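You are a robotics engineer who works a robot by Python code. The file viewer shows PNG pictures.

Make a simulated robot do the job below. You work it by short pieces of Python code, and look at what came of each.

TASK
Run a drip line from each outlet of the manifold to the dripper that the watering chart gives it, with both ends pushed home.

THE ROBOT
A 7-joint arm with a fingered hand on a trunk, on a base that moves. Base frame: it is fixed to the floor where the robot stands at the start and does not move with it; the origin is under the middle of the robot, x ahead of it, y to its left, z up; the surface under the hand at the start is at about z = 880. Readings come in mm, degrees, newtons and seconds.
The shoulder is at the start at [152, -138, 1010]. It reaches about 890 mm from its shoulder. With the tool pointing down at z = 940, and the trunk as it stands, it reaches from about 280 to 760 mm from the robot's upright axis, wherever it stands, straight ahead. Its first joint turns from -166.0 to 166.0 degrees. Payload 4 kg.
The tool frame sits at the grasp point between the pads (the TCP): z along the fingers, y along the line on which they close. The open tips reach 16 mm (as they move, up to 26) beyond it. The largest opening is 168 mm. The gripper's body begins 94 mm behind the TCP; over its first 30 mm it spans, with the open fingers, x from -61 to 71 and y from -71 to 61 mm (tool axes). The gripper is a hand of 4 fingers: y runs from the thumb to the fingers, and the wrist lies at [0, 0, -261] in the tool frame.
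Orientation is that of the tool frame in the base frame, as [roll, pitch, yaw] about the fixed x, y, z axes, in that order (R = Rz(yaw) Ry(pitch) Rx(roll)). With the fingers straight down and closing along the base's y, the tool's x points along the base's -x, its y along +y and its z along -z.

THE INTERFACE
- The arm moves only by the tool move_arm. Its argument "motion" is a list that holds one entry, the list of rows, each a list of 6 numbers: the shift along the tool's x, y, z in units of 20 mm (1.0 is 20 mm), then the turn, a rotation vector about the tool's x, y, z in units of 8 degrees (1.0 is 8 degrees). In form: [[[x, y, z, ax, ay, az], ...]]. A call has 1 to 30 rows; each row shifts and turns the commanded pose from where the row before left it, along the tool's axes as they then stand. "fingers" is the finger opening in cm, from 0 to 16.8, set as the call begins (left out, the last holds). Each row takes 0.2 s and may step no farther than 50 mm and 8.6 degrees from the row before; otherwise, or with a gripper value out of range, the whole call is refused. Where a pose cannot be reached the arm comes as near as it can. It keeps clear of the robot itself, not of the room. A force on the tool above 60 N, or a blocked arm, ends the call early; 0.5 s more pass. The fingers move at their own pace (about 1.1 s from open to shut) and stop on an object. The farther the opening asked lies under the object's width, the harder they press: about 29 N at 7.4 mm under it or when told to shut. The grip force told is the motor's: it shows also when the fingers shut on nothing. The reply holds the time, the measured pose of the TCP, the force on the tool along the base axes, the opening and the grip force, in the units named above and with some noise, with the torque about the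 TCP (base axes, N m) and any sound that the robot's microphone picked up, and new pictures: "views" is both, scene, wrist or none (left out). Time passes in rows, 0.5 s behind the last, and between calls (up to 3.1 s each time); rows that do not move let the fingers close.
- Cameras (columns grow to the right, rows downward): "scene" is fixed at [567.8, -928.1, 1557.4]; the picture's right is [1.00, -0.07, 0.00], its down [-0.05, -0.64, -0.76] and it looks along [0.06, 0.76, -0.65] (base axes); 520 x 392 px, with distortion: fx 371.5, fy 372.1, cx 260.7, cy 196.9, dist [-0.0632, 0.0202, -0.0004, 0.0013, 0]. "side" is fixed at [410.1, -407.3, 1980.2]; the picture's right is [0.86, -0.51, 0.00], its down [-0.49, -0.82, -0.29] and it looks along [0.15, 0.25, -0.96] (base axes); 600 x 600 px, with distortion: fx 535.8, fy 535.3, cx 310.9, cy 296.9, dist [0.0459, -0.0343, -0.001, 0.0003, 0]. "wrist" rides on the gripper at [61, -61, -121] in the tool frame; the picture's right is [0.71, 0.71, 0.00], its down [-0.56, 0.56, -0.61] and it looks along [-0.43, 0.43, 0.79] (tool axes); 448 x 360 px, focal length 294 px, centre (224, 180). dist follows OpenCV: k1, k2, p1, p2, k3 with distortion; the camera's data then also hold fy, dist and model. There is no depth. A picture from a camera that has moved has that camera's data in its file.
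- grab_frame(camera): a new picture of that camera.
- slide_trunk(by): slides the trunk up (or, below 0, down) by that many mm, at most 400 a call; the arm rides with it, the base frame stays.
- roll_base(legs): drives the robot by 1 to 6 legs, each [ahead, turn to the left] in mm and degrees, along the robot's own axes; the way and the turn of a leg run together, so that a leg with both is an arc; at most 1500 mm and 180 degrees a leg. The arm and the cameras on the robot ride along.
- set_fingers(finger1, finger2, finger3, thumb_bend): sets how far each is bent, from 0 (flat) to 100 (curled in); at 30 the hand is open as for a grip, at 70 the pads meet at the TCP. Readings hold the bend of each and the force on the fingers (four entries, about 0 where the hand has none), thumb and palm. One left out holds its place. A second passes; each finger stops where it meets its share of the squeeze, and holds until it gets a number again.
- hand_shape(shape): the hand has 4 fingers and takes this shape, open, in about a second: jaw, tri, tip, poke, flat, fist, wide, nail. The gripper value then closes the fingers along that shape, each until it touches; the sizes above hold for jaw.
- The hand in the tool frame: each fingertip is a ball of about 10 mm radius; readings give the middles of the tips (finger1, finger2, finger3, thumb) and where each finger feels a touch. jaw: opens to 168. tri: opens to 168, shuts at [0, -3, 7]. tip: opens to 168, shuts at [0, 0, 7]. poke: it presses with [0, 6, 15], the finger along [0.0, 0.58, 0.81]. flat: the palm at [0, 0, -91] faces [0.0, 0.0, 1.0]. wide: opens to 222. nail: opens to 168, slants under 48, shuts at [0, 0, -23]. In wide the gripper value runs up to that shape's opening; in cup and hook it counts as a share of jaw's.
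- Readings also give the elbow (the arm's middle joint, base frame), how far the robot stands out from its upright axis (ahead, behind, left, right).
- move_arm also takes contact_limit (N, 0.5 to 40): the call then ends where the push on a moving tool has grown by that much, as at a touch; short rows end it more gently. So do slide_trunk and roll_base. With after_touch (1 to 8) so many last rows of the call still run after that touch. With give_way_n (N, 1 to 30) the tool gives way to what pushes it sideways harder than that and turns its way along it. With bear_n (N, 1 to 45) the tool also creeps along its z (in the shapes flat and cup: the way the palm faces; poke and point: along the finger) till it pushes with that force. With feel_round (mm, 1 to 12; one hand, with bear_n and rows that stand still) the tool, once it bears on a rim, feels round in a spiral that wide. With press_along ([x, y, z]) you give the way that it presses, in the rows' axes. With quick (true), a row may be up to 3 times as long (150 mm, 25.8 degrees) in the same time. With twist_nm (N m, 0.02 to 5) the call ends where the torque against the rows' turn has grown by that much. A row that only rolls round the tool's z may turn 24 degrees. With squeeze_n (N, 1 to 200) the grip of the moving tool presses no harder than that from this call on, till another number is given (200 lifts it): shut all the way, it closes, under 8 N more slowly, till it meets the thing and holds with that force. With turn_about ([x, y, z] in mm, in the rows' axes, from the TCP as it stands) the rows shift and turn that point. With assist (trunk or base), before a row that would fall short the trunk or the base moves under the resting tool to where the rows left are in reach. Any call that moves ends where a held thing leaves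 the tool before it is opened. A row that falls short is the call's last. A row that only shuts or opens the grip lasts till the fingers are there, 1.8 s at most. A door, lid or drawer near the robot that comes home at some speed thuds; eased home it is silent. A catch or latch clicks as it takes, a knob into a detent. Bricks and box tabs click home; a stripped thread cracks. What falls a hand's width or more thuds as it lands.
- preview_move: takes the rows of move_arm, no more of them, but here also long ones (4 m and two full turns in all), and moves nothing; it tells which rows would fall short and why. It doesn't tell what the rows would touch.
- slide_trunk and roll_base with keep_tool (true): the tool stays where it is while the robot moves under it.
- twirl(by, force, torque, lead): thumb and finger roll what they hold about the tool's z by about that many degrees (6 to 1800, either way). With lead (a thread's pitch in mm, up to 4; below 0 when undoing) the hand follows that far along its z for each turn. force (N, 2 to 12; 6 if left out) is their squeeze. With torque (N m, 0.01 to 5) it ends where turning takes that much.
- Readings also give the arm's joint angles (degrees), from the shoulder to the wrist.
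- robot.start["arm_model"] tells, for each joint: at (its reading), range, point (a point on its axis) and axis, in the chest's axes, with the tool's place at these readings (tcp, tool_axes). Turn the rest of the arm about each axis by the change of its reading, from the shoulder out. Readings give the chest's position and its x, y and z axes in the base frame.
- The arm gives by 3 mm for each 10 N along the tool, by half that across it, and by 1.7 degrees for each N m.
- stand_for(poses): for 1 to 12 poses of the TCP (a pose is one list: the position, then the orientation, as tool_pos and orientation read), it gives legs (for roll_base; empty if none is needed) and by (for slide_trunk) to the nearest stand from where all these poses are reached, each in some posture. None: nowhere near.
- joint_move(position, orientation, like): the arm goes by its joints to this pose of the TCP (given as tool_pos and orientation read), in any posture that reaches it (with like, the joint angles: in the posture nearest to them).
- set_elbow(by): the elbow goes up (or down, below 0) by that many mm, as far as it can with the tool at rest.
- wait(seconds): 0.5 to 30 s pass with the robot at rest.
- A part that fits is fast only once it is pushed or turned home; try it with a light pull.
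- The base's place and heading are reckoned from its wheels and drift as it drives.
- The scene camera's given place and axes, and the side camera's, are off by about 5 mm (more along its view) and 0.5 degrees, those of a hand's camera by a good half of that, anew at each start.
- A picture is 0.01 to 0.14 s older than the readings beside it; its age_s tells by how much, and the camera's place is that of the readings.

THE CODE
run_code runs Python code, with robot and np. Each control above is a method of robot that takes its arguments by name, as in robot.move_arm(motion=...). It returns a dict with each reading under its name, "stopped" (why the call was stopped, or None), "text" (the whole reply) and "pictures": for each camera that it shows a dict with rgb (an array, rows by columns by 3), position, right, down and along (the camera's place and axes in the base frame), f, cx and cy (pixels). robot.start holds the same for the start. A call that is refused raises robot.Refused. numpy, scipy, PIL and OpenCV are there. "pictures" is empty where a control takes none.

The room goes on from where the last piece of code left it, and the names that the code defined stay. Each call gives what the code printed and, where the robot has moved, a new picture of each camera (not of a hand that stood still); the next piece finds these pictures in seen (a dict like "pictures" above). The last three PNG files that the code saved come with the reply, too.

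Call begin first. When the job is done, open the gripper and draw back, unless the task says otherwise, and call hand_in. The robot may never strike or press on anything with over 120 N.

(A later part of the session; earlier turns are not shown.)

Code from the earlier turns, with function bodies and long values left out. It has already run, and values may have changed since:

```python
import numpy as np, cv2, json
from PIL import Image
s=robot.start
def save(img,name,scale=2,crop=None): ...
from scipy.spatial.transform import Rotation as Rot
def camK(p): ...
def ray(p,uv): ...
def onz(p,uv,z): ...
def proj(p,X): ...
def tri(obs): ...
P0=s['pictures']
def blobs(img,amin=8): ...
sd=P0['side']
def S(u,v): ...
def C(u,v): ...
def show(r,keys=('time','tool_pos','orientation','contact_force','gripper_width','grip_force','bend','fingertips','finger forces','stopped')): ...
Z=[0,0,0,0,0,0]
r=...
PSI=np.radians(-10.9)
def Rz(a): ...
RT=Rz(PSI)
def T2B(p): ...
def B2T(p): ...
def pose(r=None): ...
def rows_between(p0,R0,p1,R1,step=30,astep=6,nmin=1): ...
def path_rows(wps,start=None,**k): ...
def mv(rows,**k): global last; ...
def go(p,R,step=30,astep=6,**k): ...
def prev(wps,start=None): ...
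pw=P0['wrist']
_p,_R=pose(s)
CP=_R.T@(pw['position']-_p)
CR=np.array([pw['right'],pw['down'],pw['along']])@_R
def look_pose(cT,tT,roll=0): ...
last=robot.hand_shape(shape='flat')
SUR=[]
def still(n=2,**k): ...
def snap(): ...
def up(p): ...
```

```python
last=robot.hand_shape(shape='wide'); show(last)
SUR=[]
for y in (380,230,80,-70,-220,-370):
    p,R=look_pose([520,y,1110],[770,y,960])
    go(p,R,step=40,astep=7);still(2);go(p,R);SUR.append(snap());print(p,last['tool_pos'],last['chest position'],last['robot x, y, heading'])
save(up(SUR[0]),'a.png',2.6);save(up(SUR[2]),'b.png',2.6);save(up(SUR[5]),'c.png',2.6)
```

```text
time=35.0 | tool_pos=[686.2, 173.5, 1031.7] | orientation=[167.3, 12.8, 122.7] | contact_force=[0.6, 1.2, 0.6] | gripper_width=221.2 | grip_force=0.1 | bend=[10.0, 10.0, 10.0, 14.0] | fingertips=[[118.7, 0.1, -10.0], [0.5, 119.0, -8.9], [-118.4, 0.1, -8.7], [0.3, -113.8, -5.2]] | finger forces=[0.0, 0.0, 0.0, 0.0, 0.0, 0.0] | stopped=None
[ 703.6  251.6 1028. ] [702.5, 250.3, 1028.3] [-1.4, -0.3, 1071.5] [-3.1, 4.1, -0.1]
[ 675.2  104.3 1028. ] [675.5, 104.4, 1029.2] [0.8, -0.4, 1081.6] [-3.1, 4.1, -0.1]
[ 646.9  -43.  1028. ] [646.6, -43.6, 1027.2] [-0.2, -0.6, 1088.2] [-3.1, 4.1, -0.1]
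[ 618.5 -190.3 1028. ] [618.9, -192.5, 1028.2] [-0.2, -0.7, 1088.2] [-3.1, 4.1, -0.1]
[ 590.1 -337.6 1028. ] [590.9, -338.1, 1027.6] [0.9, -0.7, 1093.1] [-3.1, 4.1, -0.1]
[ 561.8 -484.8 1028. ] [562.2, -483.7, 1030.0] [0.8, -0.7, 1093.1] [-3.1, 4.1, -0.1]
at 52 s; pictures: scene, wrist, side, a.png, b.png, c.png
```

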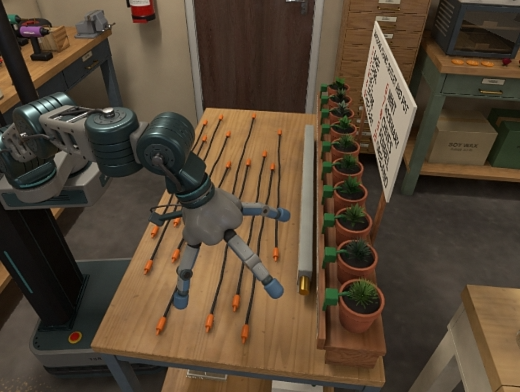

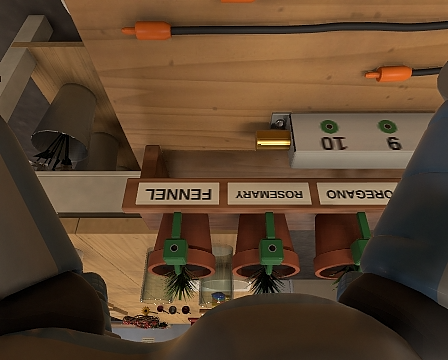

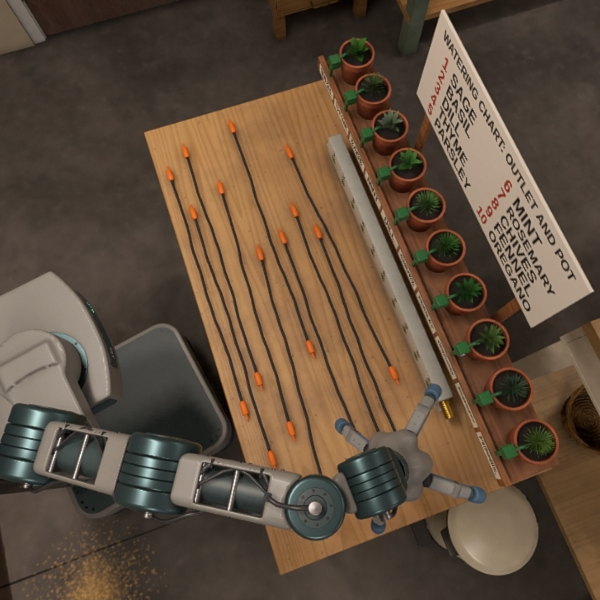

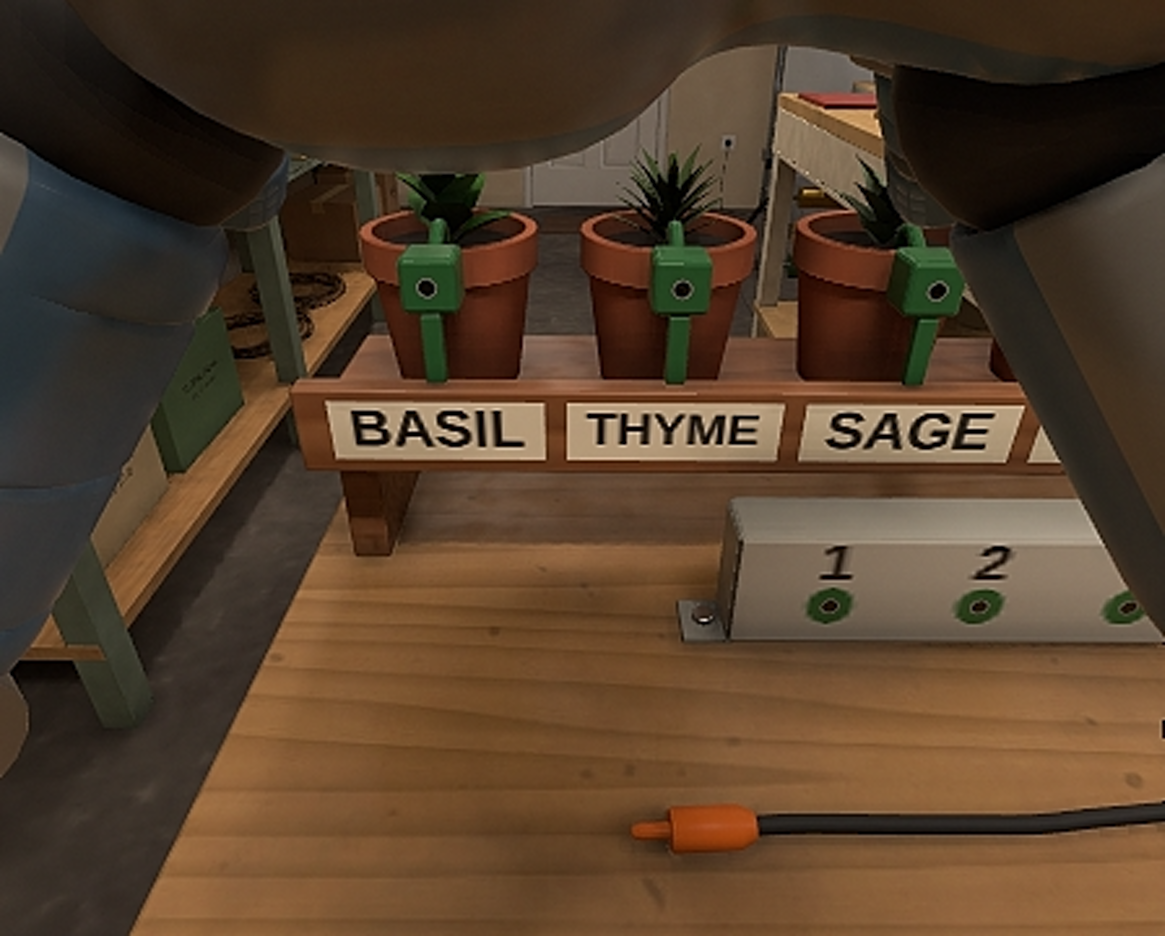

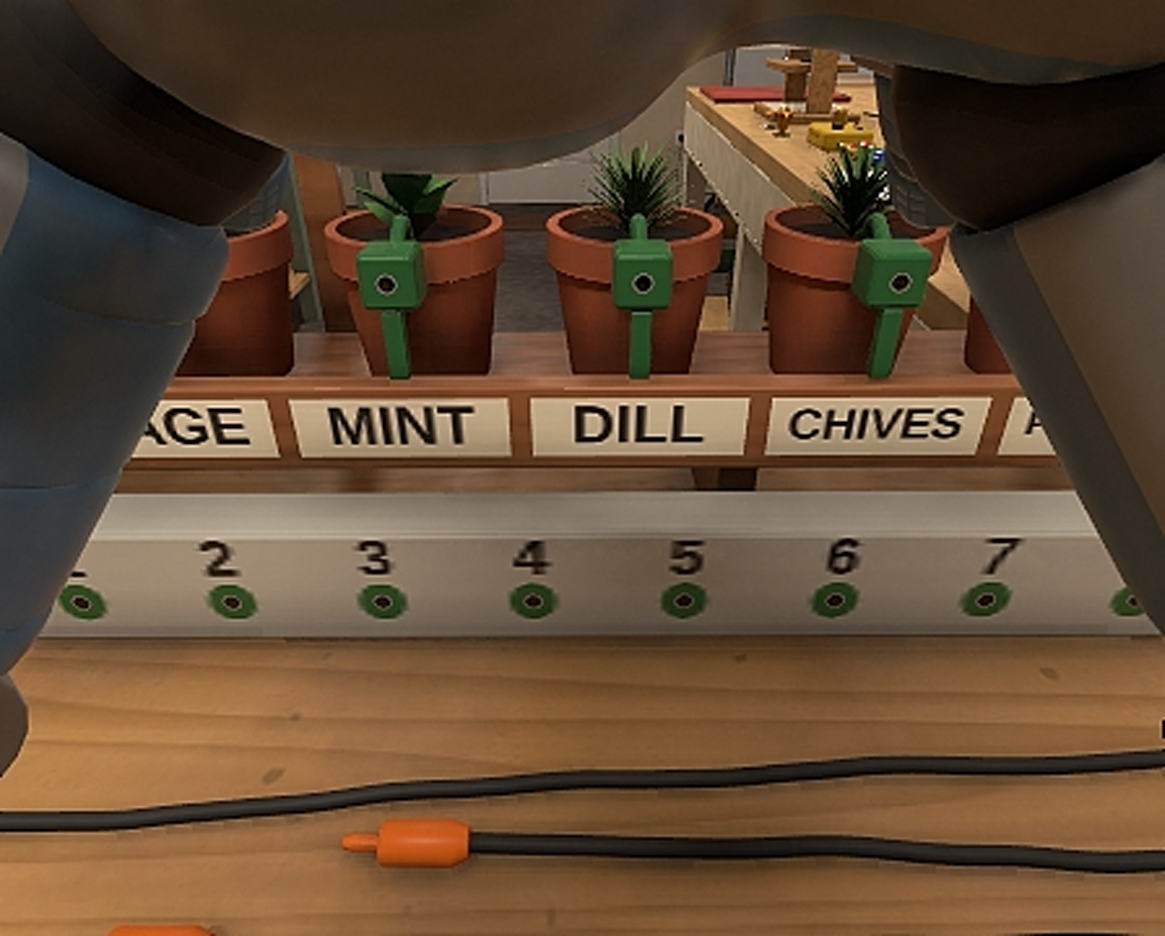

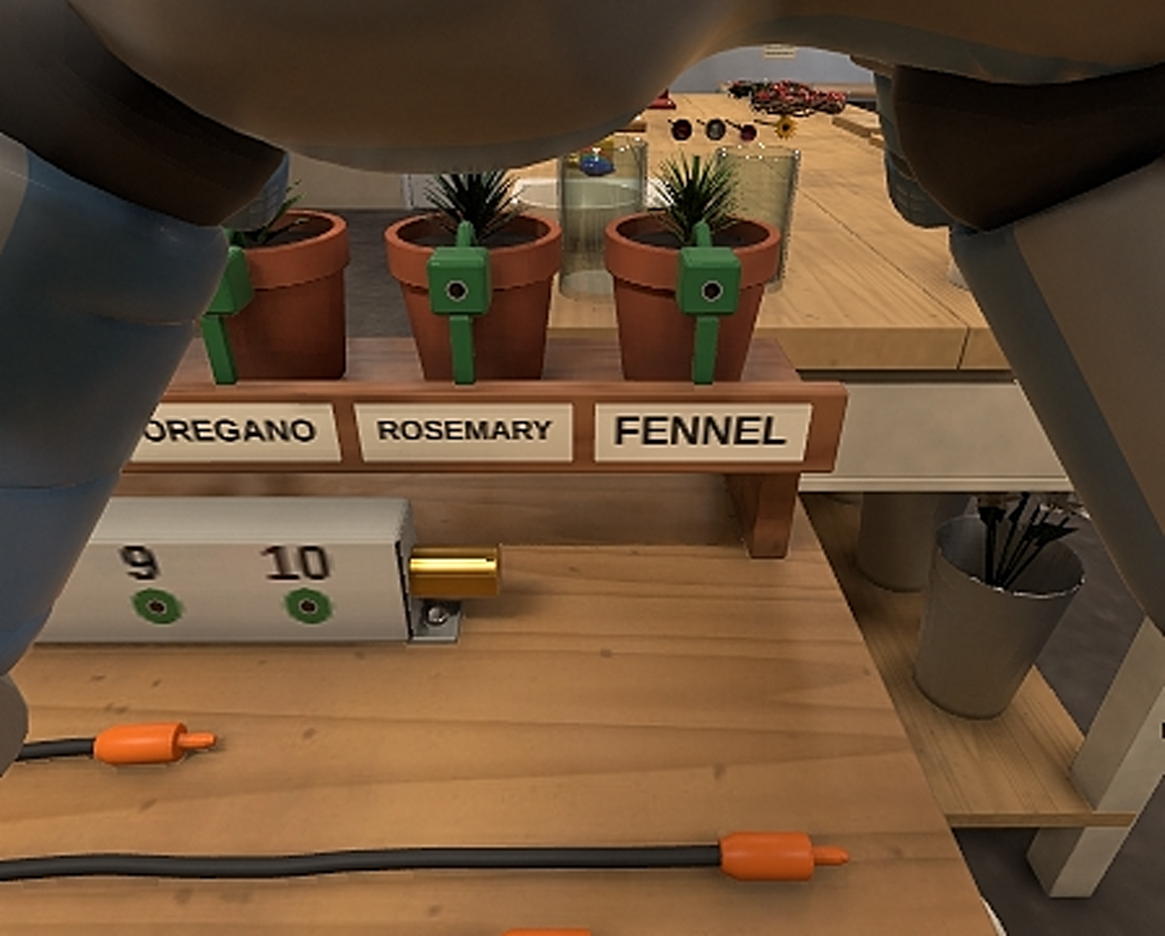

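```python
def U(u,v,sc=2.6): return np.array([447-((u+.5)/sc-.5),359-((v+.5)/sc-.5)])
def hole(p,uv,rad=6):
    g=cv2.GaussianBlur(p['rgb'].astype(np.float32)[...,1],(0,0),0.5)
    s_=4;u0,v0=int(round(uv[0])),int(round(uv[1]));W=rad+8
    if u0<W or v0<W or u0>447-W or v0>359-W: return None,0
    pt=cv2.resize(g[v0-W:v0+W+1,u0-W:u0+W+1],None,fx=s_,fy=s_,interpolation=cv2.INTER_CUBIC)
    yy,xx=np.mgrid[-22:23,-22:23]/s_;rr=np.hypot(xx,yy/0.9)
    k=-1.*(rr<2.3)/(rr<2.3).sum()+1.*((rr>3.0)&(rr<4.2))/((rr>3.0)&(rr<4.2)).sum()
    f=cv2.filter2D(pt,-1,k)
    m=(W-rad)*s_;f[:m]=-99;f[-m:]=-99;f[:,:m]=-99;f[:,-m:]=-99
    j,i=np.unravel_index(f.argmax(),f.shape)
    return np.array([u0-W+(i+.5)/s_-.5,v0-W+(j+.5)/s_-.5]),f.max()
o1=tri([(SUR[0],U(830,606)),(SUR[2],U(82,602))]);print(B2T(o1[0]),o1[1])
def onX(p,uv,X):
    c,v=ray(p,uv);c=B2T(c);v=B2T(v);return c+v*(X-c[0])/v[0]
X0=B2T(o1[0])[0]
print(onX(SUR[2],U(986,600),X0),onX(SUR[5],U(308,606),X0))
print(onX(SUR[0],U(426,288),795),onX(SUR[2],U(641,284),795),onX(SUR[5],U(711,290),795))
# chart
A=np.array([945.1,82,1288]);B=np.array([850.6,-409.5,1289.7]);D=np.array([-1.7,1,-202.])
uu,vv=np.meshgrid(np.linspace(0,1,1000),np.linspace(0,1,400))
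uv=proj(sd,(A+uu.reshape(-1,1)*(B-A)+vv.reshape(-1,1)*D)).reshape(400,1000,2).astype(np.float32)
Image.fromarray(cv2.remap(sd['rgb'],uv[...,0],uv[...,1],cv2.INTER_CUBIC)).save('a.png')
save(up(SUR[3]),'b.png',2.6)
```

```text
[751.6 278.  905.8] [0.4, 0.4]
[751.6 -80.9 905.5] [ 751.6 -261.3  908.5]
[ 795.   435.4 1020.4] [ 795.    56.6 1020.2] [ 795.  -416.8 1022.2]
at 52 s; pictures: a.png, b.png
```

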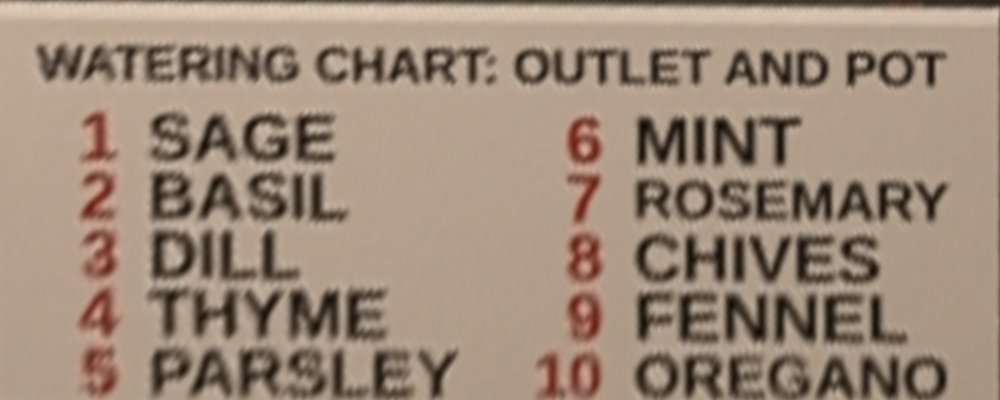

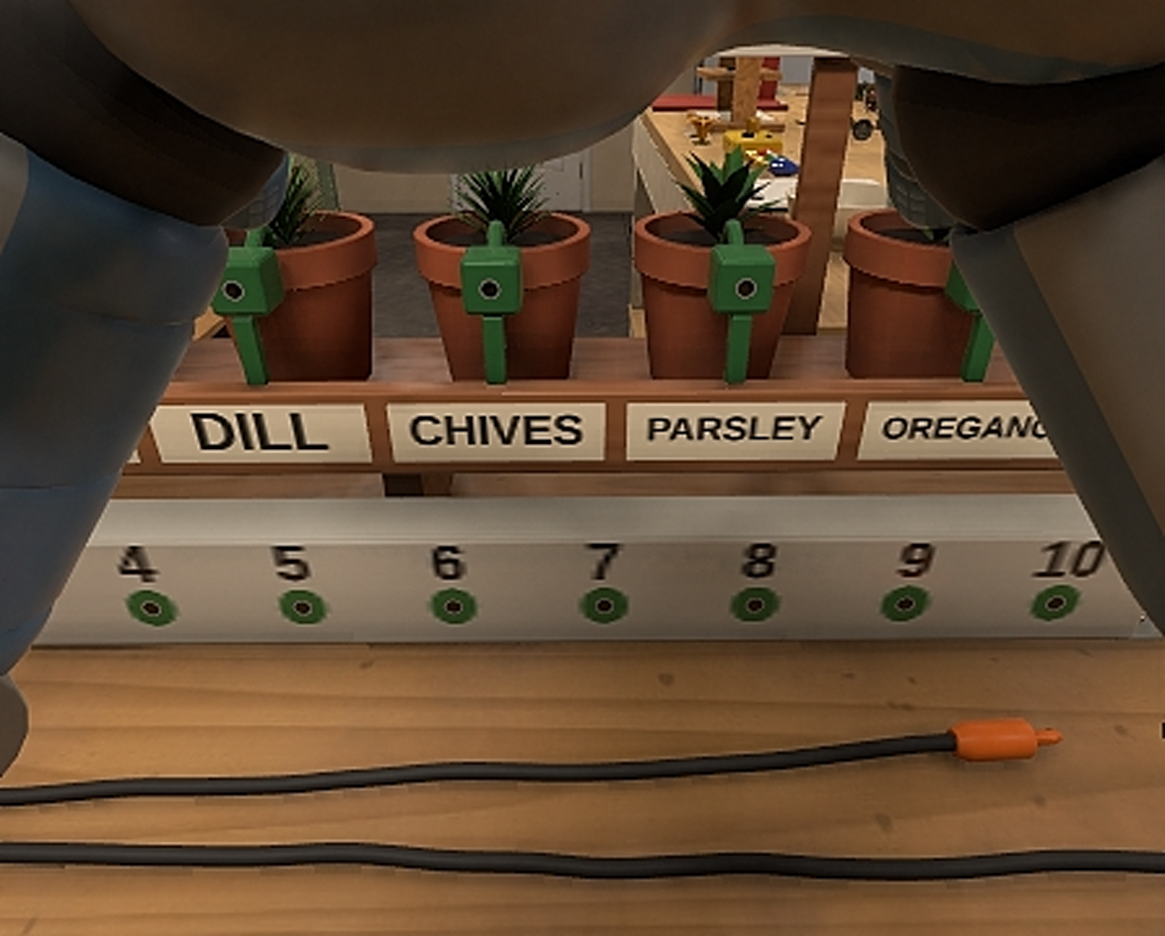

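```python
def tipsT(p,R,r=None):
    return B2T(np.array((r or last)['fingertips'])@R.T+p)
views=[([540,-300,1090],[760,-260,930],-35),([560,-150,1130],[760,-120,930],-50),([540,-60,1080],[760,-20,950],30),([570,60,1140],[760,40,920],40),
([480,100,1060],[770,120,970],-40),([540,280,1100],[770,200,950],-45),([540,300,1100],[770,330,960],-20),([520,100,1100],[770,230,950],0)]
for c,t,ro in views:
    p,R=look_pose(c,t,ro);tt=tipsT(p,R)
    print(B2T(p),tt[:,0].max(),tt[:,2].min(),prev([(p,R)])['text'].split('\n')[0])
```

```text
[ 655.8 -282.8  999.3] 758.7379415528723 953.7973398970524 every row is in reach
[ 661.6 -140.  1022.8] 770.9550465913007 978.8949688524181 every row is in reach
[ 662.3  -34.2 1000.6] 747.0661844710187 949.6805409237896 every row is in reach
[ 663.    54.7 1024.9] 778.3633911900309 993.9775511462043 every row is in reach
[ 619.7  105.3 1011.2] 695.5414402422808 931.3129638820141 every row is in reach
[ 654.9  235.  1018.2] 743.9187389771082 961.4922373956003 would fall short: row 5 (row 5: joint 5 at its end (1 is at the shoulder); short by 39.0 mm and 3.0 degrees; no clear posture reaches the last pose from here; it does with the base 100.0 mm ahead and 0.0 to the left; it does with the tool turned by [15.0, 1.0, 2.0] degrees about the base axes; with assist the robot looks for a place from which the rows are in reach)
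[ 662.5  313.7 1018. ] 757.7657653474489 974.8764017614352 every row is in reach
[ 632.9  158.9 1024.5] 737.7957132353964 998.7622845670728 every row is in reach
at 52 s; pictures: scene, wrist, side
```

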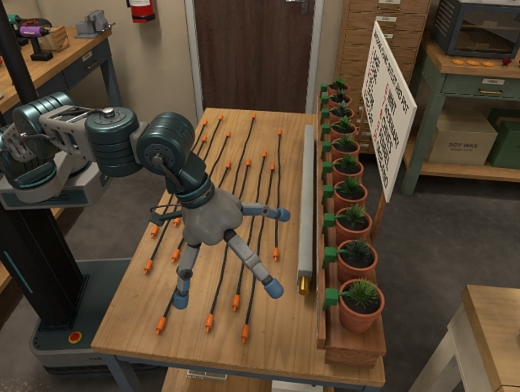

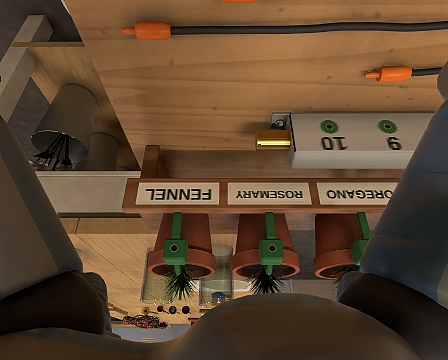

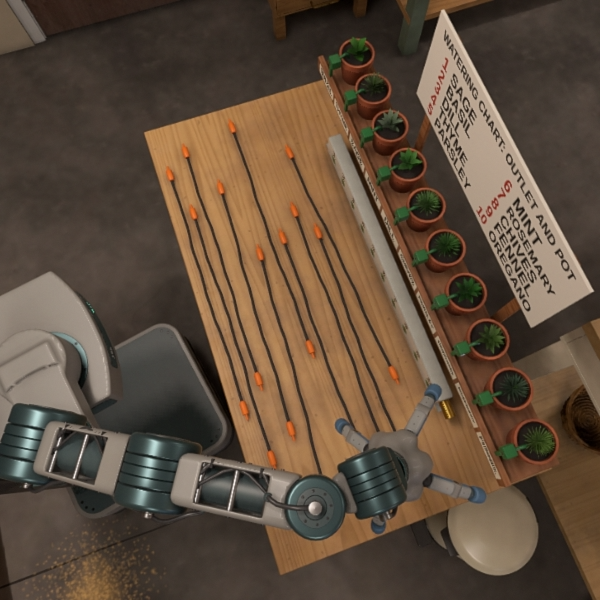

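```python
views=[([510,-300,1090],[760,-260,930],-35),([520,-150,1130],[760,-120,920],-50),([500,-60,1080],[760,-20,950],30),([530,60,1150],[760,40,900],40),
([480,100,1070],[770,120,970],-35),([520,200,1120],[770,200,930],-35),([505,300,1100],[770,330,960],-15),([510,100,1100],[770,230,950],0)]
for c,t,ro in views:
    p,R=look_pose(c,t,ro)
    if 'every row' not in prev([(p,R)])['text']: print('skip');continue
    go(p,R,step=35,astep=6);still(3);SUR.append(snap());print(B2T(p),B2T(last['tool_pos']),last['contact_force'])
OUT=np.array([[751.6,278-60*i,906] for i in range(10)]);DRP=np.array([[795,435.5-94.7*i,1021] for i in range(10)])
def detect(p,pts,thr=25,rad=6):
    o=[]
    for i,X in enumerate(pts):
        K,d,R,c=camK(p)
        if (T2B(X)-c)@R[2]<50: continue
        uv,sc_=hole(p,proj(p,T2B(X)),rad)
        if uv is not None and sc_>thr:o.append((i,uv,sc_))
    return o
tiles=[]
for p in SUR:
    im=p['rgb'].copy();p['det']=detect(p,np.r_[OUT,DRP],thr=20)
    for i,uv,sc_ in p['det']: cv2.circle(im,(int(round(uv[0]*16)),int(round(uv[1]*16))),8*16,(255,0,255),1,cv2.LINE_AA,4)
    tiles.append(im[::-1,::-1]);print([(i,int(q)) for i,uv,q in p['det']])
while len(tiles)%4: tiles.append(tiles[0]*0)
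save(np.vstack([np.hstack(tiles[i:i+4]) for i in range(0,len(tiles),4)]),'a.png',1)
```

```text
[ 631.1 -284.5 1006.2] [ 629.6 -284.  1005.8] [-0.8, -0.3, 0.5]
[ 628.5 -141.6 1029.6] [ 628.3 -141.6 1029.2] [-0.2, -0.2, 0.1]
[ 628.   -36.7 1009.2] [ 630.1  -35.5 1007.4] [0.1, -1.1, 0.1]
[ 626.6   56.1 1037.8] [ 627.2   54.9 1039.1] [-0.6, -0.1, 0.1]
[ 618.   105.7 1016.5] [ 617.3  106.5 1016.8] [-0.2, -0.5, -0.3]
[ 634.3  196.2 1026. ] [ 634.5  197.3 1025.1] [0.4, -0.1, 0.1]
[ 632.3  312.7 1025.4] [ 630.7  310.2 1025.3] [0.3, -0.6, 0.9]
[ 624.7  157.5 1026.1] [ 625.9  155.5 1028.1] [0.8, 0.4, 0.1]
[(0, 41), (1, 40), (10, 73), (11, 71), (12, 72)]
[(0, 44), (1, 35), (2, 38), (3, 44), (4, 46), (11, 73), (12, 72), (13, 77)]
[(0, 51), (1, 50), (2, 47), (3, 41), (4, 37), (5, 42), (6, 44), (13, 74), (14, 81), (15, 69)]
[(3, 50), (4, 50), (5, 43), (6, 42), (7, 35), (8, 35), (9, 39), (14, 71), (15, 75), (16, 67)]
[(5, 44), (6, 52), (7, 52), (8, 45), (9, 39), (16, 73), (17, 75), (18, 68)]
[(8, 46), (9, 50), (18, 73), (19, 72)]
[(6, 41), (7, 40), (8, 48), (9, 52), (17, 77), (18, 66)]
[(4, 32), (5, 34), (6, 35), (7, 36), (8, 40), (9, 41), (15, 65), (16, 66), (17, 50)]
[(1, 37), (2, 42), (3, 49), (4, 51), (5, 46), (6, 52), (7, 48), (13, 63), (14, 82), (15, 79), (16, 67)]
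[(0, 30), (1, 36), (2, 37), (3, 36), (4, 37), (5, 22), (13, 59), (14, 69)]
[(0, 59), (1, 59), (2, 64), (3, 56), (4, 59), (5, 56), (12, 73), (13, 82), (14, 84), (15, 86)]
[(0, 38), (1, 40), (2, 40), (3, 45), (4, 45), (5, 37), (12, 61), (13, 73), (14, 73)]
[(0, 51), (1, 49), (2, 55), (3, 53), (10, 72), (11, 72), (12, 79)]
[(0, 31), (1, 44), (2, 53), (3, 60), (4, 50), (10, 27), (11, 53), (12, 72), (13, 86)]
at 77 s; pictures: scene, wrist, side, a.png
```

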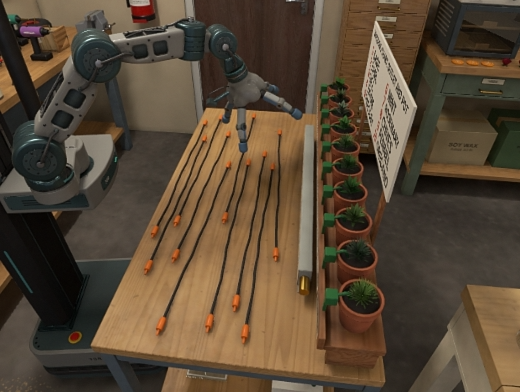

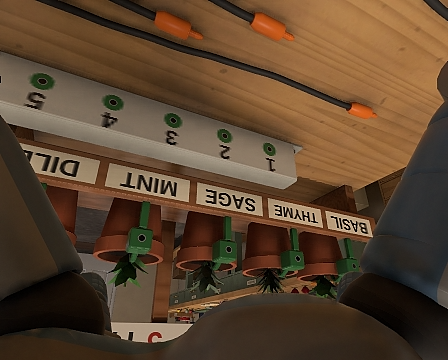

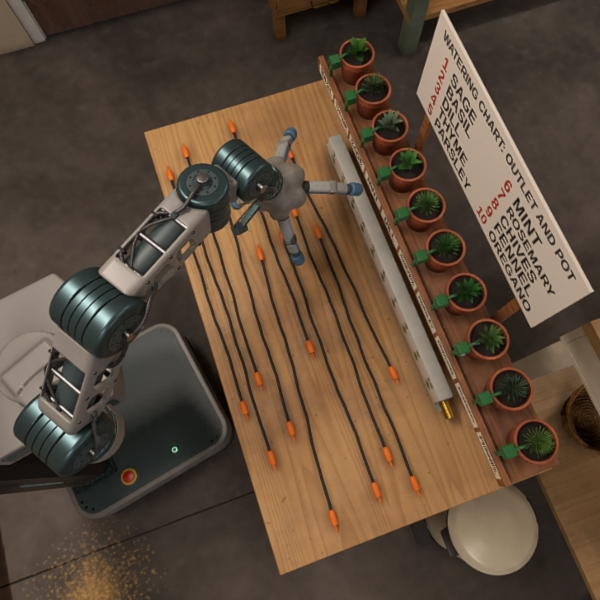

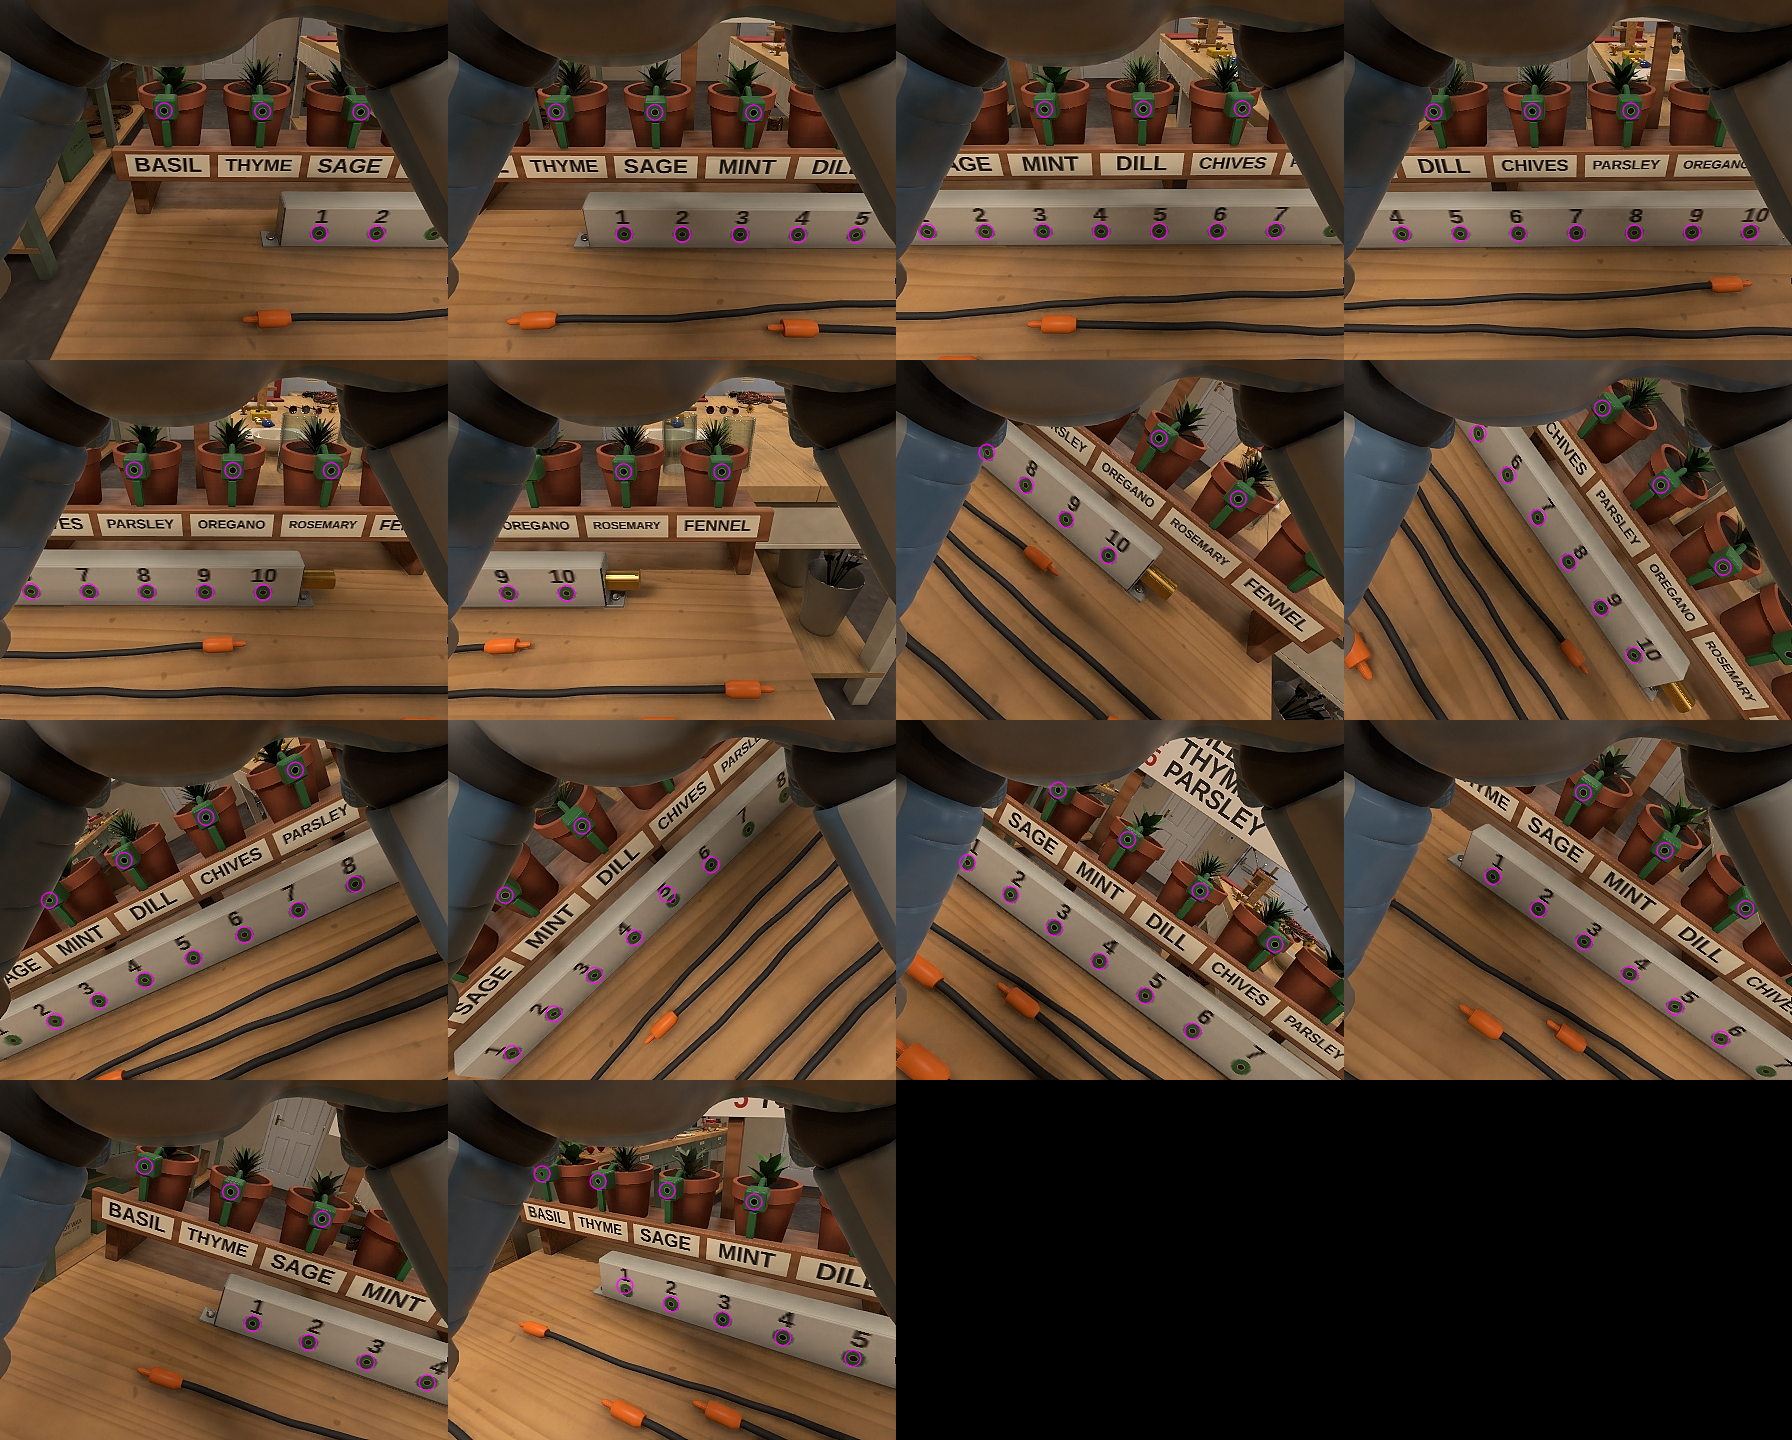

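```python
from scipy.optimize import least_squares
def corr(p,dc):
    q=dict(p);K,d,R,c=camK(p)
    q['position']=c+R.T@dc[:3];R2=Rot.from_rotvec(np.radians(dc[3:6])).as_matrix()@R
    q['right'],q['down'],q['along']=R2
    return q
def model(x):
    a=np.radians(x[0]);u=np.array([-np.sin(a),np.cos(a),0])
    return np.r_[[x[1:4]-u*x[4]*(i-4.5) for i in range(10)],[x[5:8]-u*x[8]*(i-4.5) for i in range(10)]]
def res(x,pv=False):
    M=T2B(model(x));o=[]
    for k,p in enumerate(SUR):
        dc=x[9:15].copy()
        if pv: dc=dc+x[15+6*k:21+6*k]
        q=corr(p,dc);d=[t for t in p['det'] if t[2]>33]
        o+=list((proj(q,M[[t[0] for t in d]])-np.array([t[1] for t in d])).ravel()/0.3)
    o+=list(x[9:12]/3)+list(x[12:15]/0.3)
    if pv: o+=list((x[15:].reshape(-1,6)/np.array([1,1,1,.15,.15,.15])).ravel())
    return np.array(o)
x0=np.r_[0,751.6,8,906,60,795,9,1021,94.7,np.zeros(6)]
f1=least_squares(res,x0,loss='soft_l1');print(np.round(f1.x,2).tolist(),np.std(f1.fun)*.3)
f2=least_squares(res,np.r_[f1.x,np.zeros(6*len(SUR))],args=(True,),loss='soft_l1');print(np.round(f2.x[:15],2).tolist(),np.std(f2.fun)*.3)
print(np.round(f2.x[15:].reshape(-1,6),2).tolist())
cov=np.linalg.inv(f2.jac.T@f2.jac);print(np.round(np.sqrt(np.diag(cov))[:15],2).tolist())
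for p in SUR[:14:3]:
    tp,tR=p['tool'];print(np.round(tR.T@(p['position']-tp),2).tolist())
```

```text
[0.22, 754.07, 10.79, 905.56, 59.99, 797.96, 10.87, 1020.62, 94.92, 2.14, 2.17, 1.16, -0.26, 0.0, 0.15] 0.8368485398753516
[0.12, 753.71, 10.36, 905.89, 59.96, 797.73, 10.46, 1020.81, 94.92, 1.63, 1.57, 1.0, -0.16, -0.01, 0.13] 0.516474682243154
[[0.27, 0.36, -0.12, 0.01, -0.03, -0.03], [-0.07, 0.95, 0.87, 0.08, -0.0, -0.0], [0.35, 0.32, -0.09, 0.03, 0.04, 0.01], [-0.1, -0.61, 0.13, -0.02, -0.02, 0.05], [0.09, 0.14, 0.54, 0.02, 0.0, 0.02], [-0.55, -0.43, -0.12, -0.05, 0.06, -0.03], [0.81, 0.6, 0.03, 0.05, -0.03, -0.03], [0.1, -0.23, 0.04, -0.05, -0.04, 0.05], [-0.6, 0.46, -0.07, -0.0, -0.1, -0.06], [0.25, -0.71, 0.08, -0.06, 0.02, -0.02], [0.06, 0.06, 0.04, -0.0, 0.01, -0.01], [-0.75, -0.72, -0.09, 0.0, 0.02, -0.02], [0.3, -0.01, -1.21, -0.02, 0.0, 0.1], [-0.07, 0.01, -0.08, -0.02, 0.06, 0.01]]
[0.08, 1.65, 0.86, 1.46, 0.1, 1.68, 0.87, 1.44, 0.16, 0.94, 0.99, 1.94, 0.14, 0.09, 0.06]
[61.45, -61.03, -120.97]
[61.57, -61.53, -120.9]
[60.54, -61.82, -119.18]
[60.96, -62.65, -121.1]
[59.78, -61.06, -120.67]
at 77 s; pictures: none, as the robot has not moved
```

```python
DC=f2.x[9:15].copy()
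MB=T2B(model(f2.x))
PSI=PSI+np.radians(f2.x[0]);RT=Rz(PSI)
OUT=B2T(MB[:10]);DRP=B2T(MB[10:]);print(np.degrees(PSI),OUT[[0,9]],DRP[[0,9]])
SC=[corr(p,DC+f2.x[15+6*k:21+6*k]) for k,p in enumerate(SUR)]
def tT(obs):
    X,e=tri(obs);return B2T(X),e
print('man top front',onX(SC[2],U(600,538),OUT[0,0]),'bottom',onX(SC[2],U(600,636),OUT[0,0]))
zt=onX(SC[2],U(600,538),OUT[0,0])[2];print('man back',B2T(onz(SC[2],U(600,491),zt)))
print('rail',tT([(SC[2],U(531,398)),(SC[3],U(153,405))]),tT([(SC[2],U(745,455)),(SC[3],U(372,462))]))
print('rail top/bottom',onX(SC[2],U(600,389),786),onX(SC[2],U(600,466),786))
print('dripper',onX(SC[2],U(615,255),DRP[0,0]),onX(SC[2],U(670,309),DRP[0,0]))
for uv in [(343,842),(379,842),(470,843),(420,820),(420,866)]: print(B2T(onz(SC[2],U(*uv),888)))
save(up(SC[2]),'a.png',8,(115,295,205,350));save(up(SC[10]),'b.png',8,(60,230,200,330))
```

```text
-10.777424429725402 [[ 753.7  278.5  905.9]
 [ 753.7 -261.1  905.9]] [[ 797.7  435.9 1020.8]
 [ 797.7 -418.4 1020.8]]
man top front [753.7  72.2 936.9] bottom [753.7  71.8 887.1]
man back [786.3  71.5 936.9]
rail (array([797.9,  99.3, 973.8]), [0.0, 0.0]) (array([789.5,  12.6, 951.8]), [0.1, 0.1])
rail top/bottom [786.   71.9 983.4] [786.   71.6 949.1]
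dripper [ 797.7   66.6 1031.2] [ 797.7   45.6 1010.8]
[663.1 153.  888. ]
[663.1 141.9 888. ]
[662.7 113.7 888. ]
[670.5 130.5 888. ]
[655.3 127.8 888. ]
at 77 s; pictures: a.png, b.png
```

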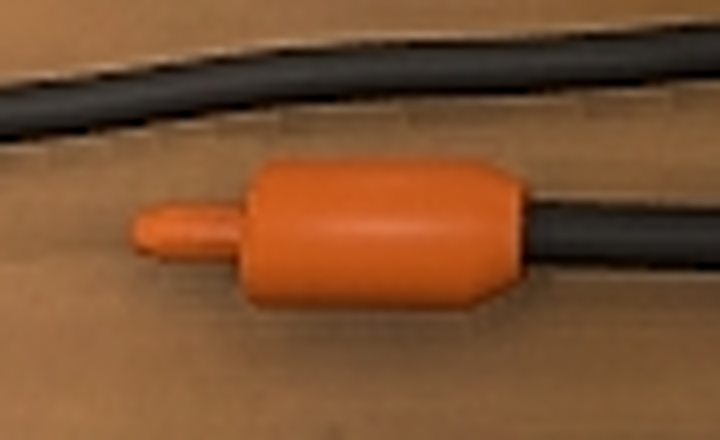

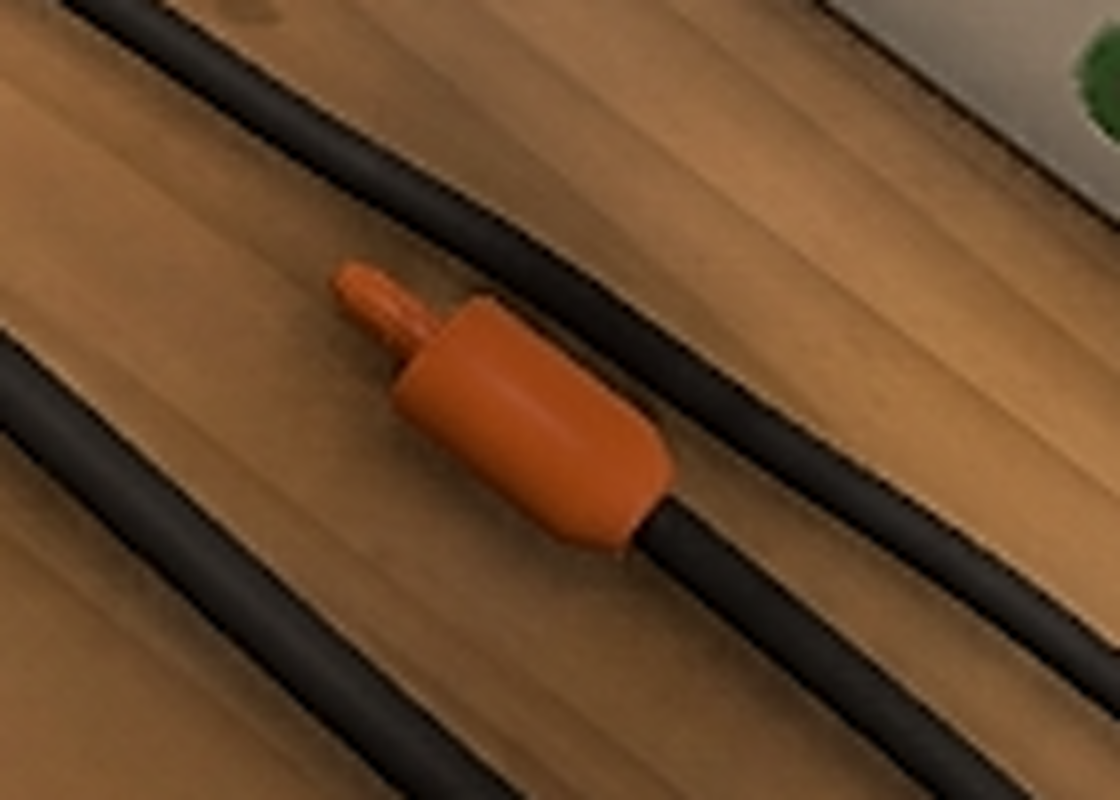

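```python
for (a,b) in [((2,(420,843)),(10,None))]: pass
def RH(phi,th):
    "tool rotation: plug heading phi (deg, table frame), tilt th"
    d=T2B([np.cos(np.radians(phi)),np.sin(np.radians(phi)),0]);c,s_=np.cos(np.radians(th)),np.sin(np.radians(th))
    z=-c*np.array([0,0,1.])+s_*d;x=-(c*d+s_*np.array([0,0,1.]))
    return np.c_[x,np.cross(z,x),z]
go(T2B([540,50,1050]),RH(0,7))
last=robot.hand_shape(shape='nail');show(last,('gripper_width','bend','fingertips'))
for f in (6,4.5,3.5,2.5,1.8):
    still(3,fingers=f); show(last,('gripper_width','bend','fingertips'))
print(last['joint angles'])
# table height from the plug near outlet 3
print(tT([(SC[2],U(343,842)),(SC[1],np.array([447-(768-448),359-328.]))]))
```

```text
gripper_width=166.0 | bend=[4.0, 29.0, 5.0, 31.0] | fingertips=[[124.4, -0.5, -13.3], [-0.6, 95.2, 5.3], [-123.9, 0.0, -12.8], [0.1, -94.1, 5.8]]
gripper_width=61.1 | bend=[9.0, 63.0, 9.0, 46.0] | fingertips=[[120.2, -0.2, -9.4], [0.3, 30.8, -8.3], [-119.6, -0.2, -9.2], [0.7, -32.3, -10.0]]
gripper_width=45.0 | bend=[5.0, 65.0, 4.0, 45.0] | fingertips=[[123.4, -0.2, -13.0], [0.0, 32.1, -22.4], [-124.9, -0.3, -12.3], [-0.2, -32.1, -23.1]]
gripper_width=34.9 | bend=[5.0, 69.0, 4.0, 45.0] | fingertips=[[123.4, -0.2, -13.0], [-0.5, 26.6, -24.8], [-123.6, 0.1, -13.3], [-0.6, -27.6, -23.2]]
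gripper_width=24.2 | bend=[5.0, 72.0, 4.0, 48.0] | fingertips=[[123.4, -0.2, -13.0], [0.0, 22.5, -23.2], [-124.9, -0.7, -12.8], [0.1, -22.3, -22.6]]
gripper_width=17.5 | bend=[5.0, 74.0, 4.0, 52.0] | fingertips=[[123.5, 0.0, -11.3], [0.1, 17.6, -24.7], [-123.8, 0.5, -12.5], [0.1, -17.8, -23.0]]
[77.9, -96.0, 25.1, 72.7, 13.3, 75.5, -74.2]
(array([661.8, 152.4, 889.6]), [0.2, 0.2])
at 87 s; pictures: scene, wrist, side
```

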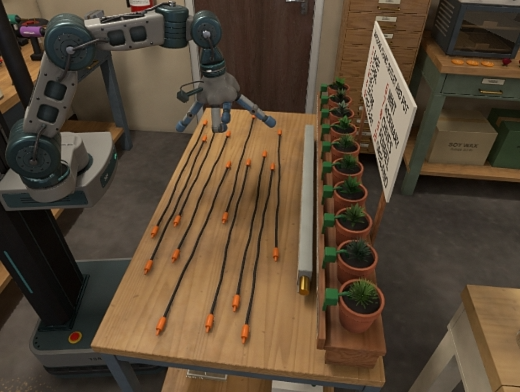

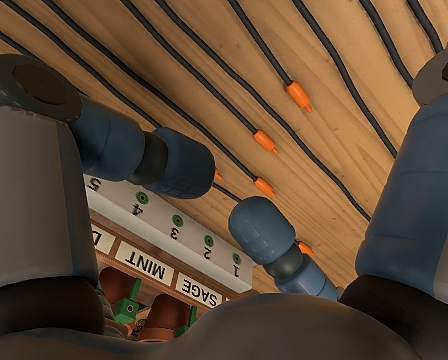

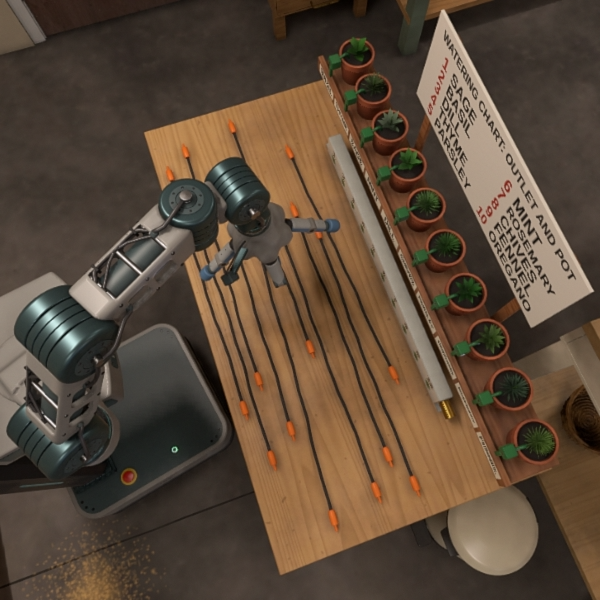

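```python
last=robot.hand_shape(shape='tip')
still(3,fingers=5)
last=robot.set_fingers(finger1=0,finger3=100);show(last,('gripper_width','bend','fingertips','finger forces'))
last=robot.set_fingers(finger1=0,finger3=100);show(last,('gripper_width','bend','fingertips','finger forces'))
for b in (60,63,66):
    last=robot.set_fingers(finger2=b,thumb_bend=b);show(last,('gripper_width','bend','fingertips','finger forces'))
p=snap();save(p['rgb'],'a.png',2.6)
print(last['text'])
q=robot.grab_frame(camera='scene')['pictures']['scene'];save(q['rgb'],'b.png',7,(150,30,300,160))
```

```text
gripper_width=119.8 | bend=[0.0, 58.0, 37.0, 58.0] | fingertips=[[128.7, -0.1, -16.7], [0.3, 34.0, 7.5], [-78.1, -0.1, 13.0], [0.0, -34.0, 6.8]] | finger forces=[0.2, 0.1, 0.0, 0.1, 0.2, 0.1]
gripper_width=119.9 | bend=[0.0, 58.0, 62.0, 58.0] | fingertips=[[128.7, -0.1, -16.7], [0.3, 34.0, 7.5], [-24.3, 0.6, 10.0], [0.0, -34.0, 6.8]] | finger forces=[0.0, 0.1, 0.0, 0.0, 0.0, 0.1]
gripper_width=118.6 | bend=[0.0, 60.0, 87.0, 60.0] | fingertips=[[128.7, -0.1, -16.7], [-0.2, 30.3, 6.6], [19.8, -0.4, -20.7], [-0.1, -29.7, 6.9]] | finger forces=[0.0, 0.1, 0.0, 0.0, 0.0, 0.0]
gripper_width=117.6 | bend=[0.0, 63.0, 96.0, 63.0] | fingertips=[[128.7, -0.1, -16.7], [0.6, 24.4, 7.4], [23.2, 0.0, -44.5], [0.9, -24.3, 6.8]] | finger forces=[0.0, 0.0, 0.1, 0.0, 0.1, 0.0]
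gripper_width=116.5 | bend=[0.0, 66.0, 100.0, 66.0] | fingertips=[[128.7, -0.1, -16.7], [0.7, 18.0, 7.1], [24.2, 0.2, -53.0], [-0.3, -17.9, 6.9]] | finger forces=[0.0, 0.1, 0.0, 0.0, 0.0, 0.0]
time: 97.0
tool_pos: [542.1, -50.3, 1049.1]
orientation: [179.8, 7.2, 169.3]
contact_force: [-0.1, 0.1, -0.5]
mean force: [-0.32, 0.3, -0.41]
moment: [-0.02, 0.01, 0.0]
gripper_width: 116.5
grip_force: 0.1
shape: fingers
bend: [0.0, 66.0, 100.0, 66.0]
finger forces: [0.0, 0.0, 0.0, 0.0, 0.1, 0.0]
fingertips: [[128.7, -0.1, -16.7], [0.7, 18.0, 7.1], [24.2, 0.2, -53.0], [-0.3, -17.9, 6.9]]
joint angles: [77.9, -96.0, 25.1, 72.7, 13.3, 75.5, -74.2]
elbow: [233.4, -116.1, 1313.0]
joints allow a turn about the tool's z of: [310.0, -100.0]
trunk travel left (down, up): [-572.0, 18.0]
robot x, y, heading: [-3.1, 4.1, -0.1]
stands out: [588.0, 255.0, 267.0, 267.0]
chest position: [1.2, -0.1, 1090.4]
chest axes: [[1.0, 0.0, 0.0], [0.0, 1.0, 0.0], [0.0, 0.0, 1.0]]
at 97 s; pictures: scene, wrist, side, a.png, b.png
```

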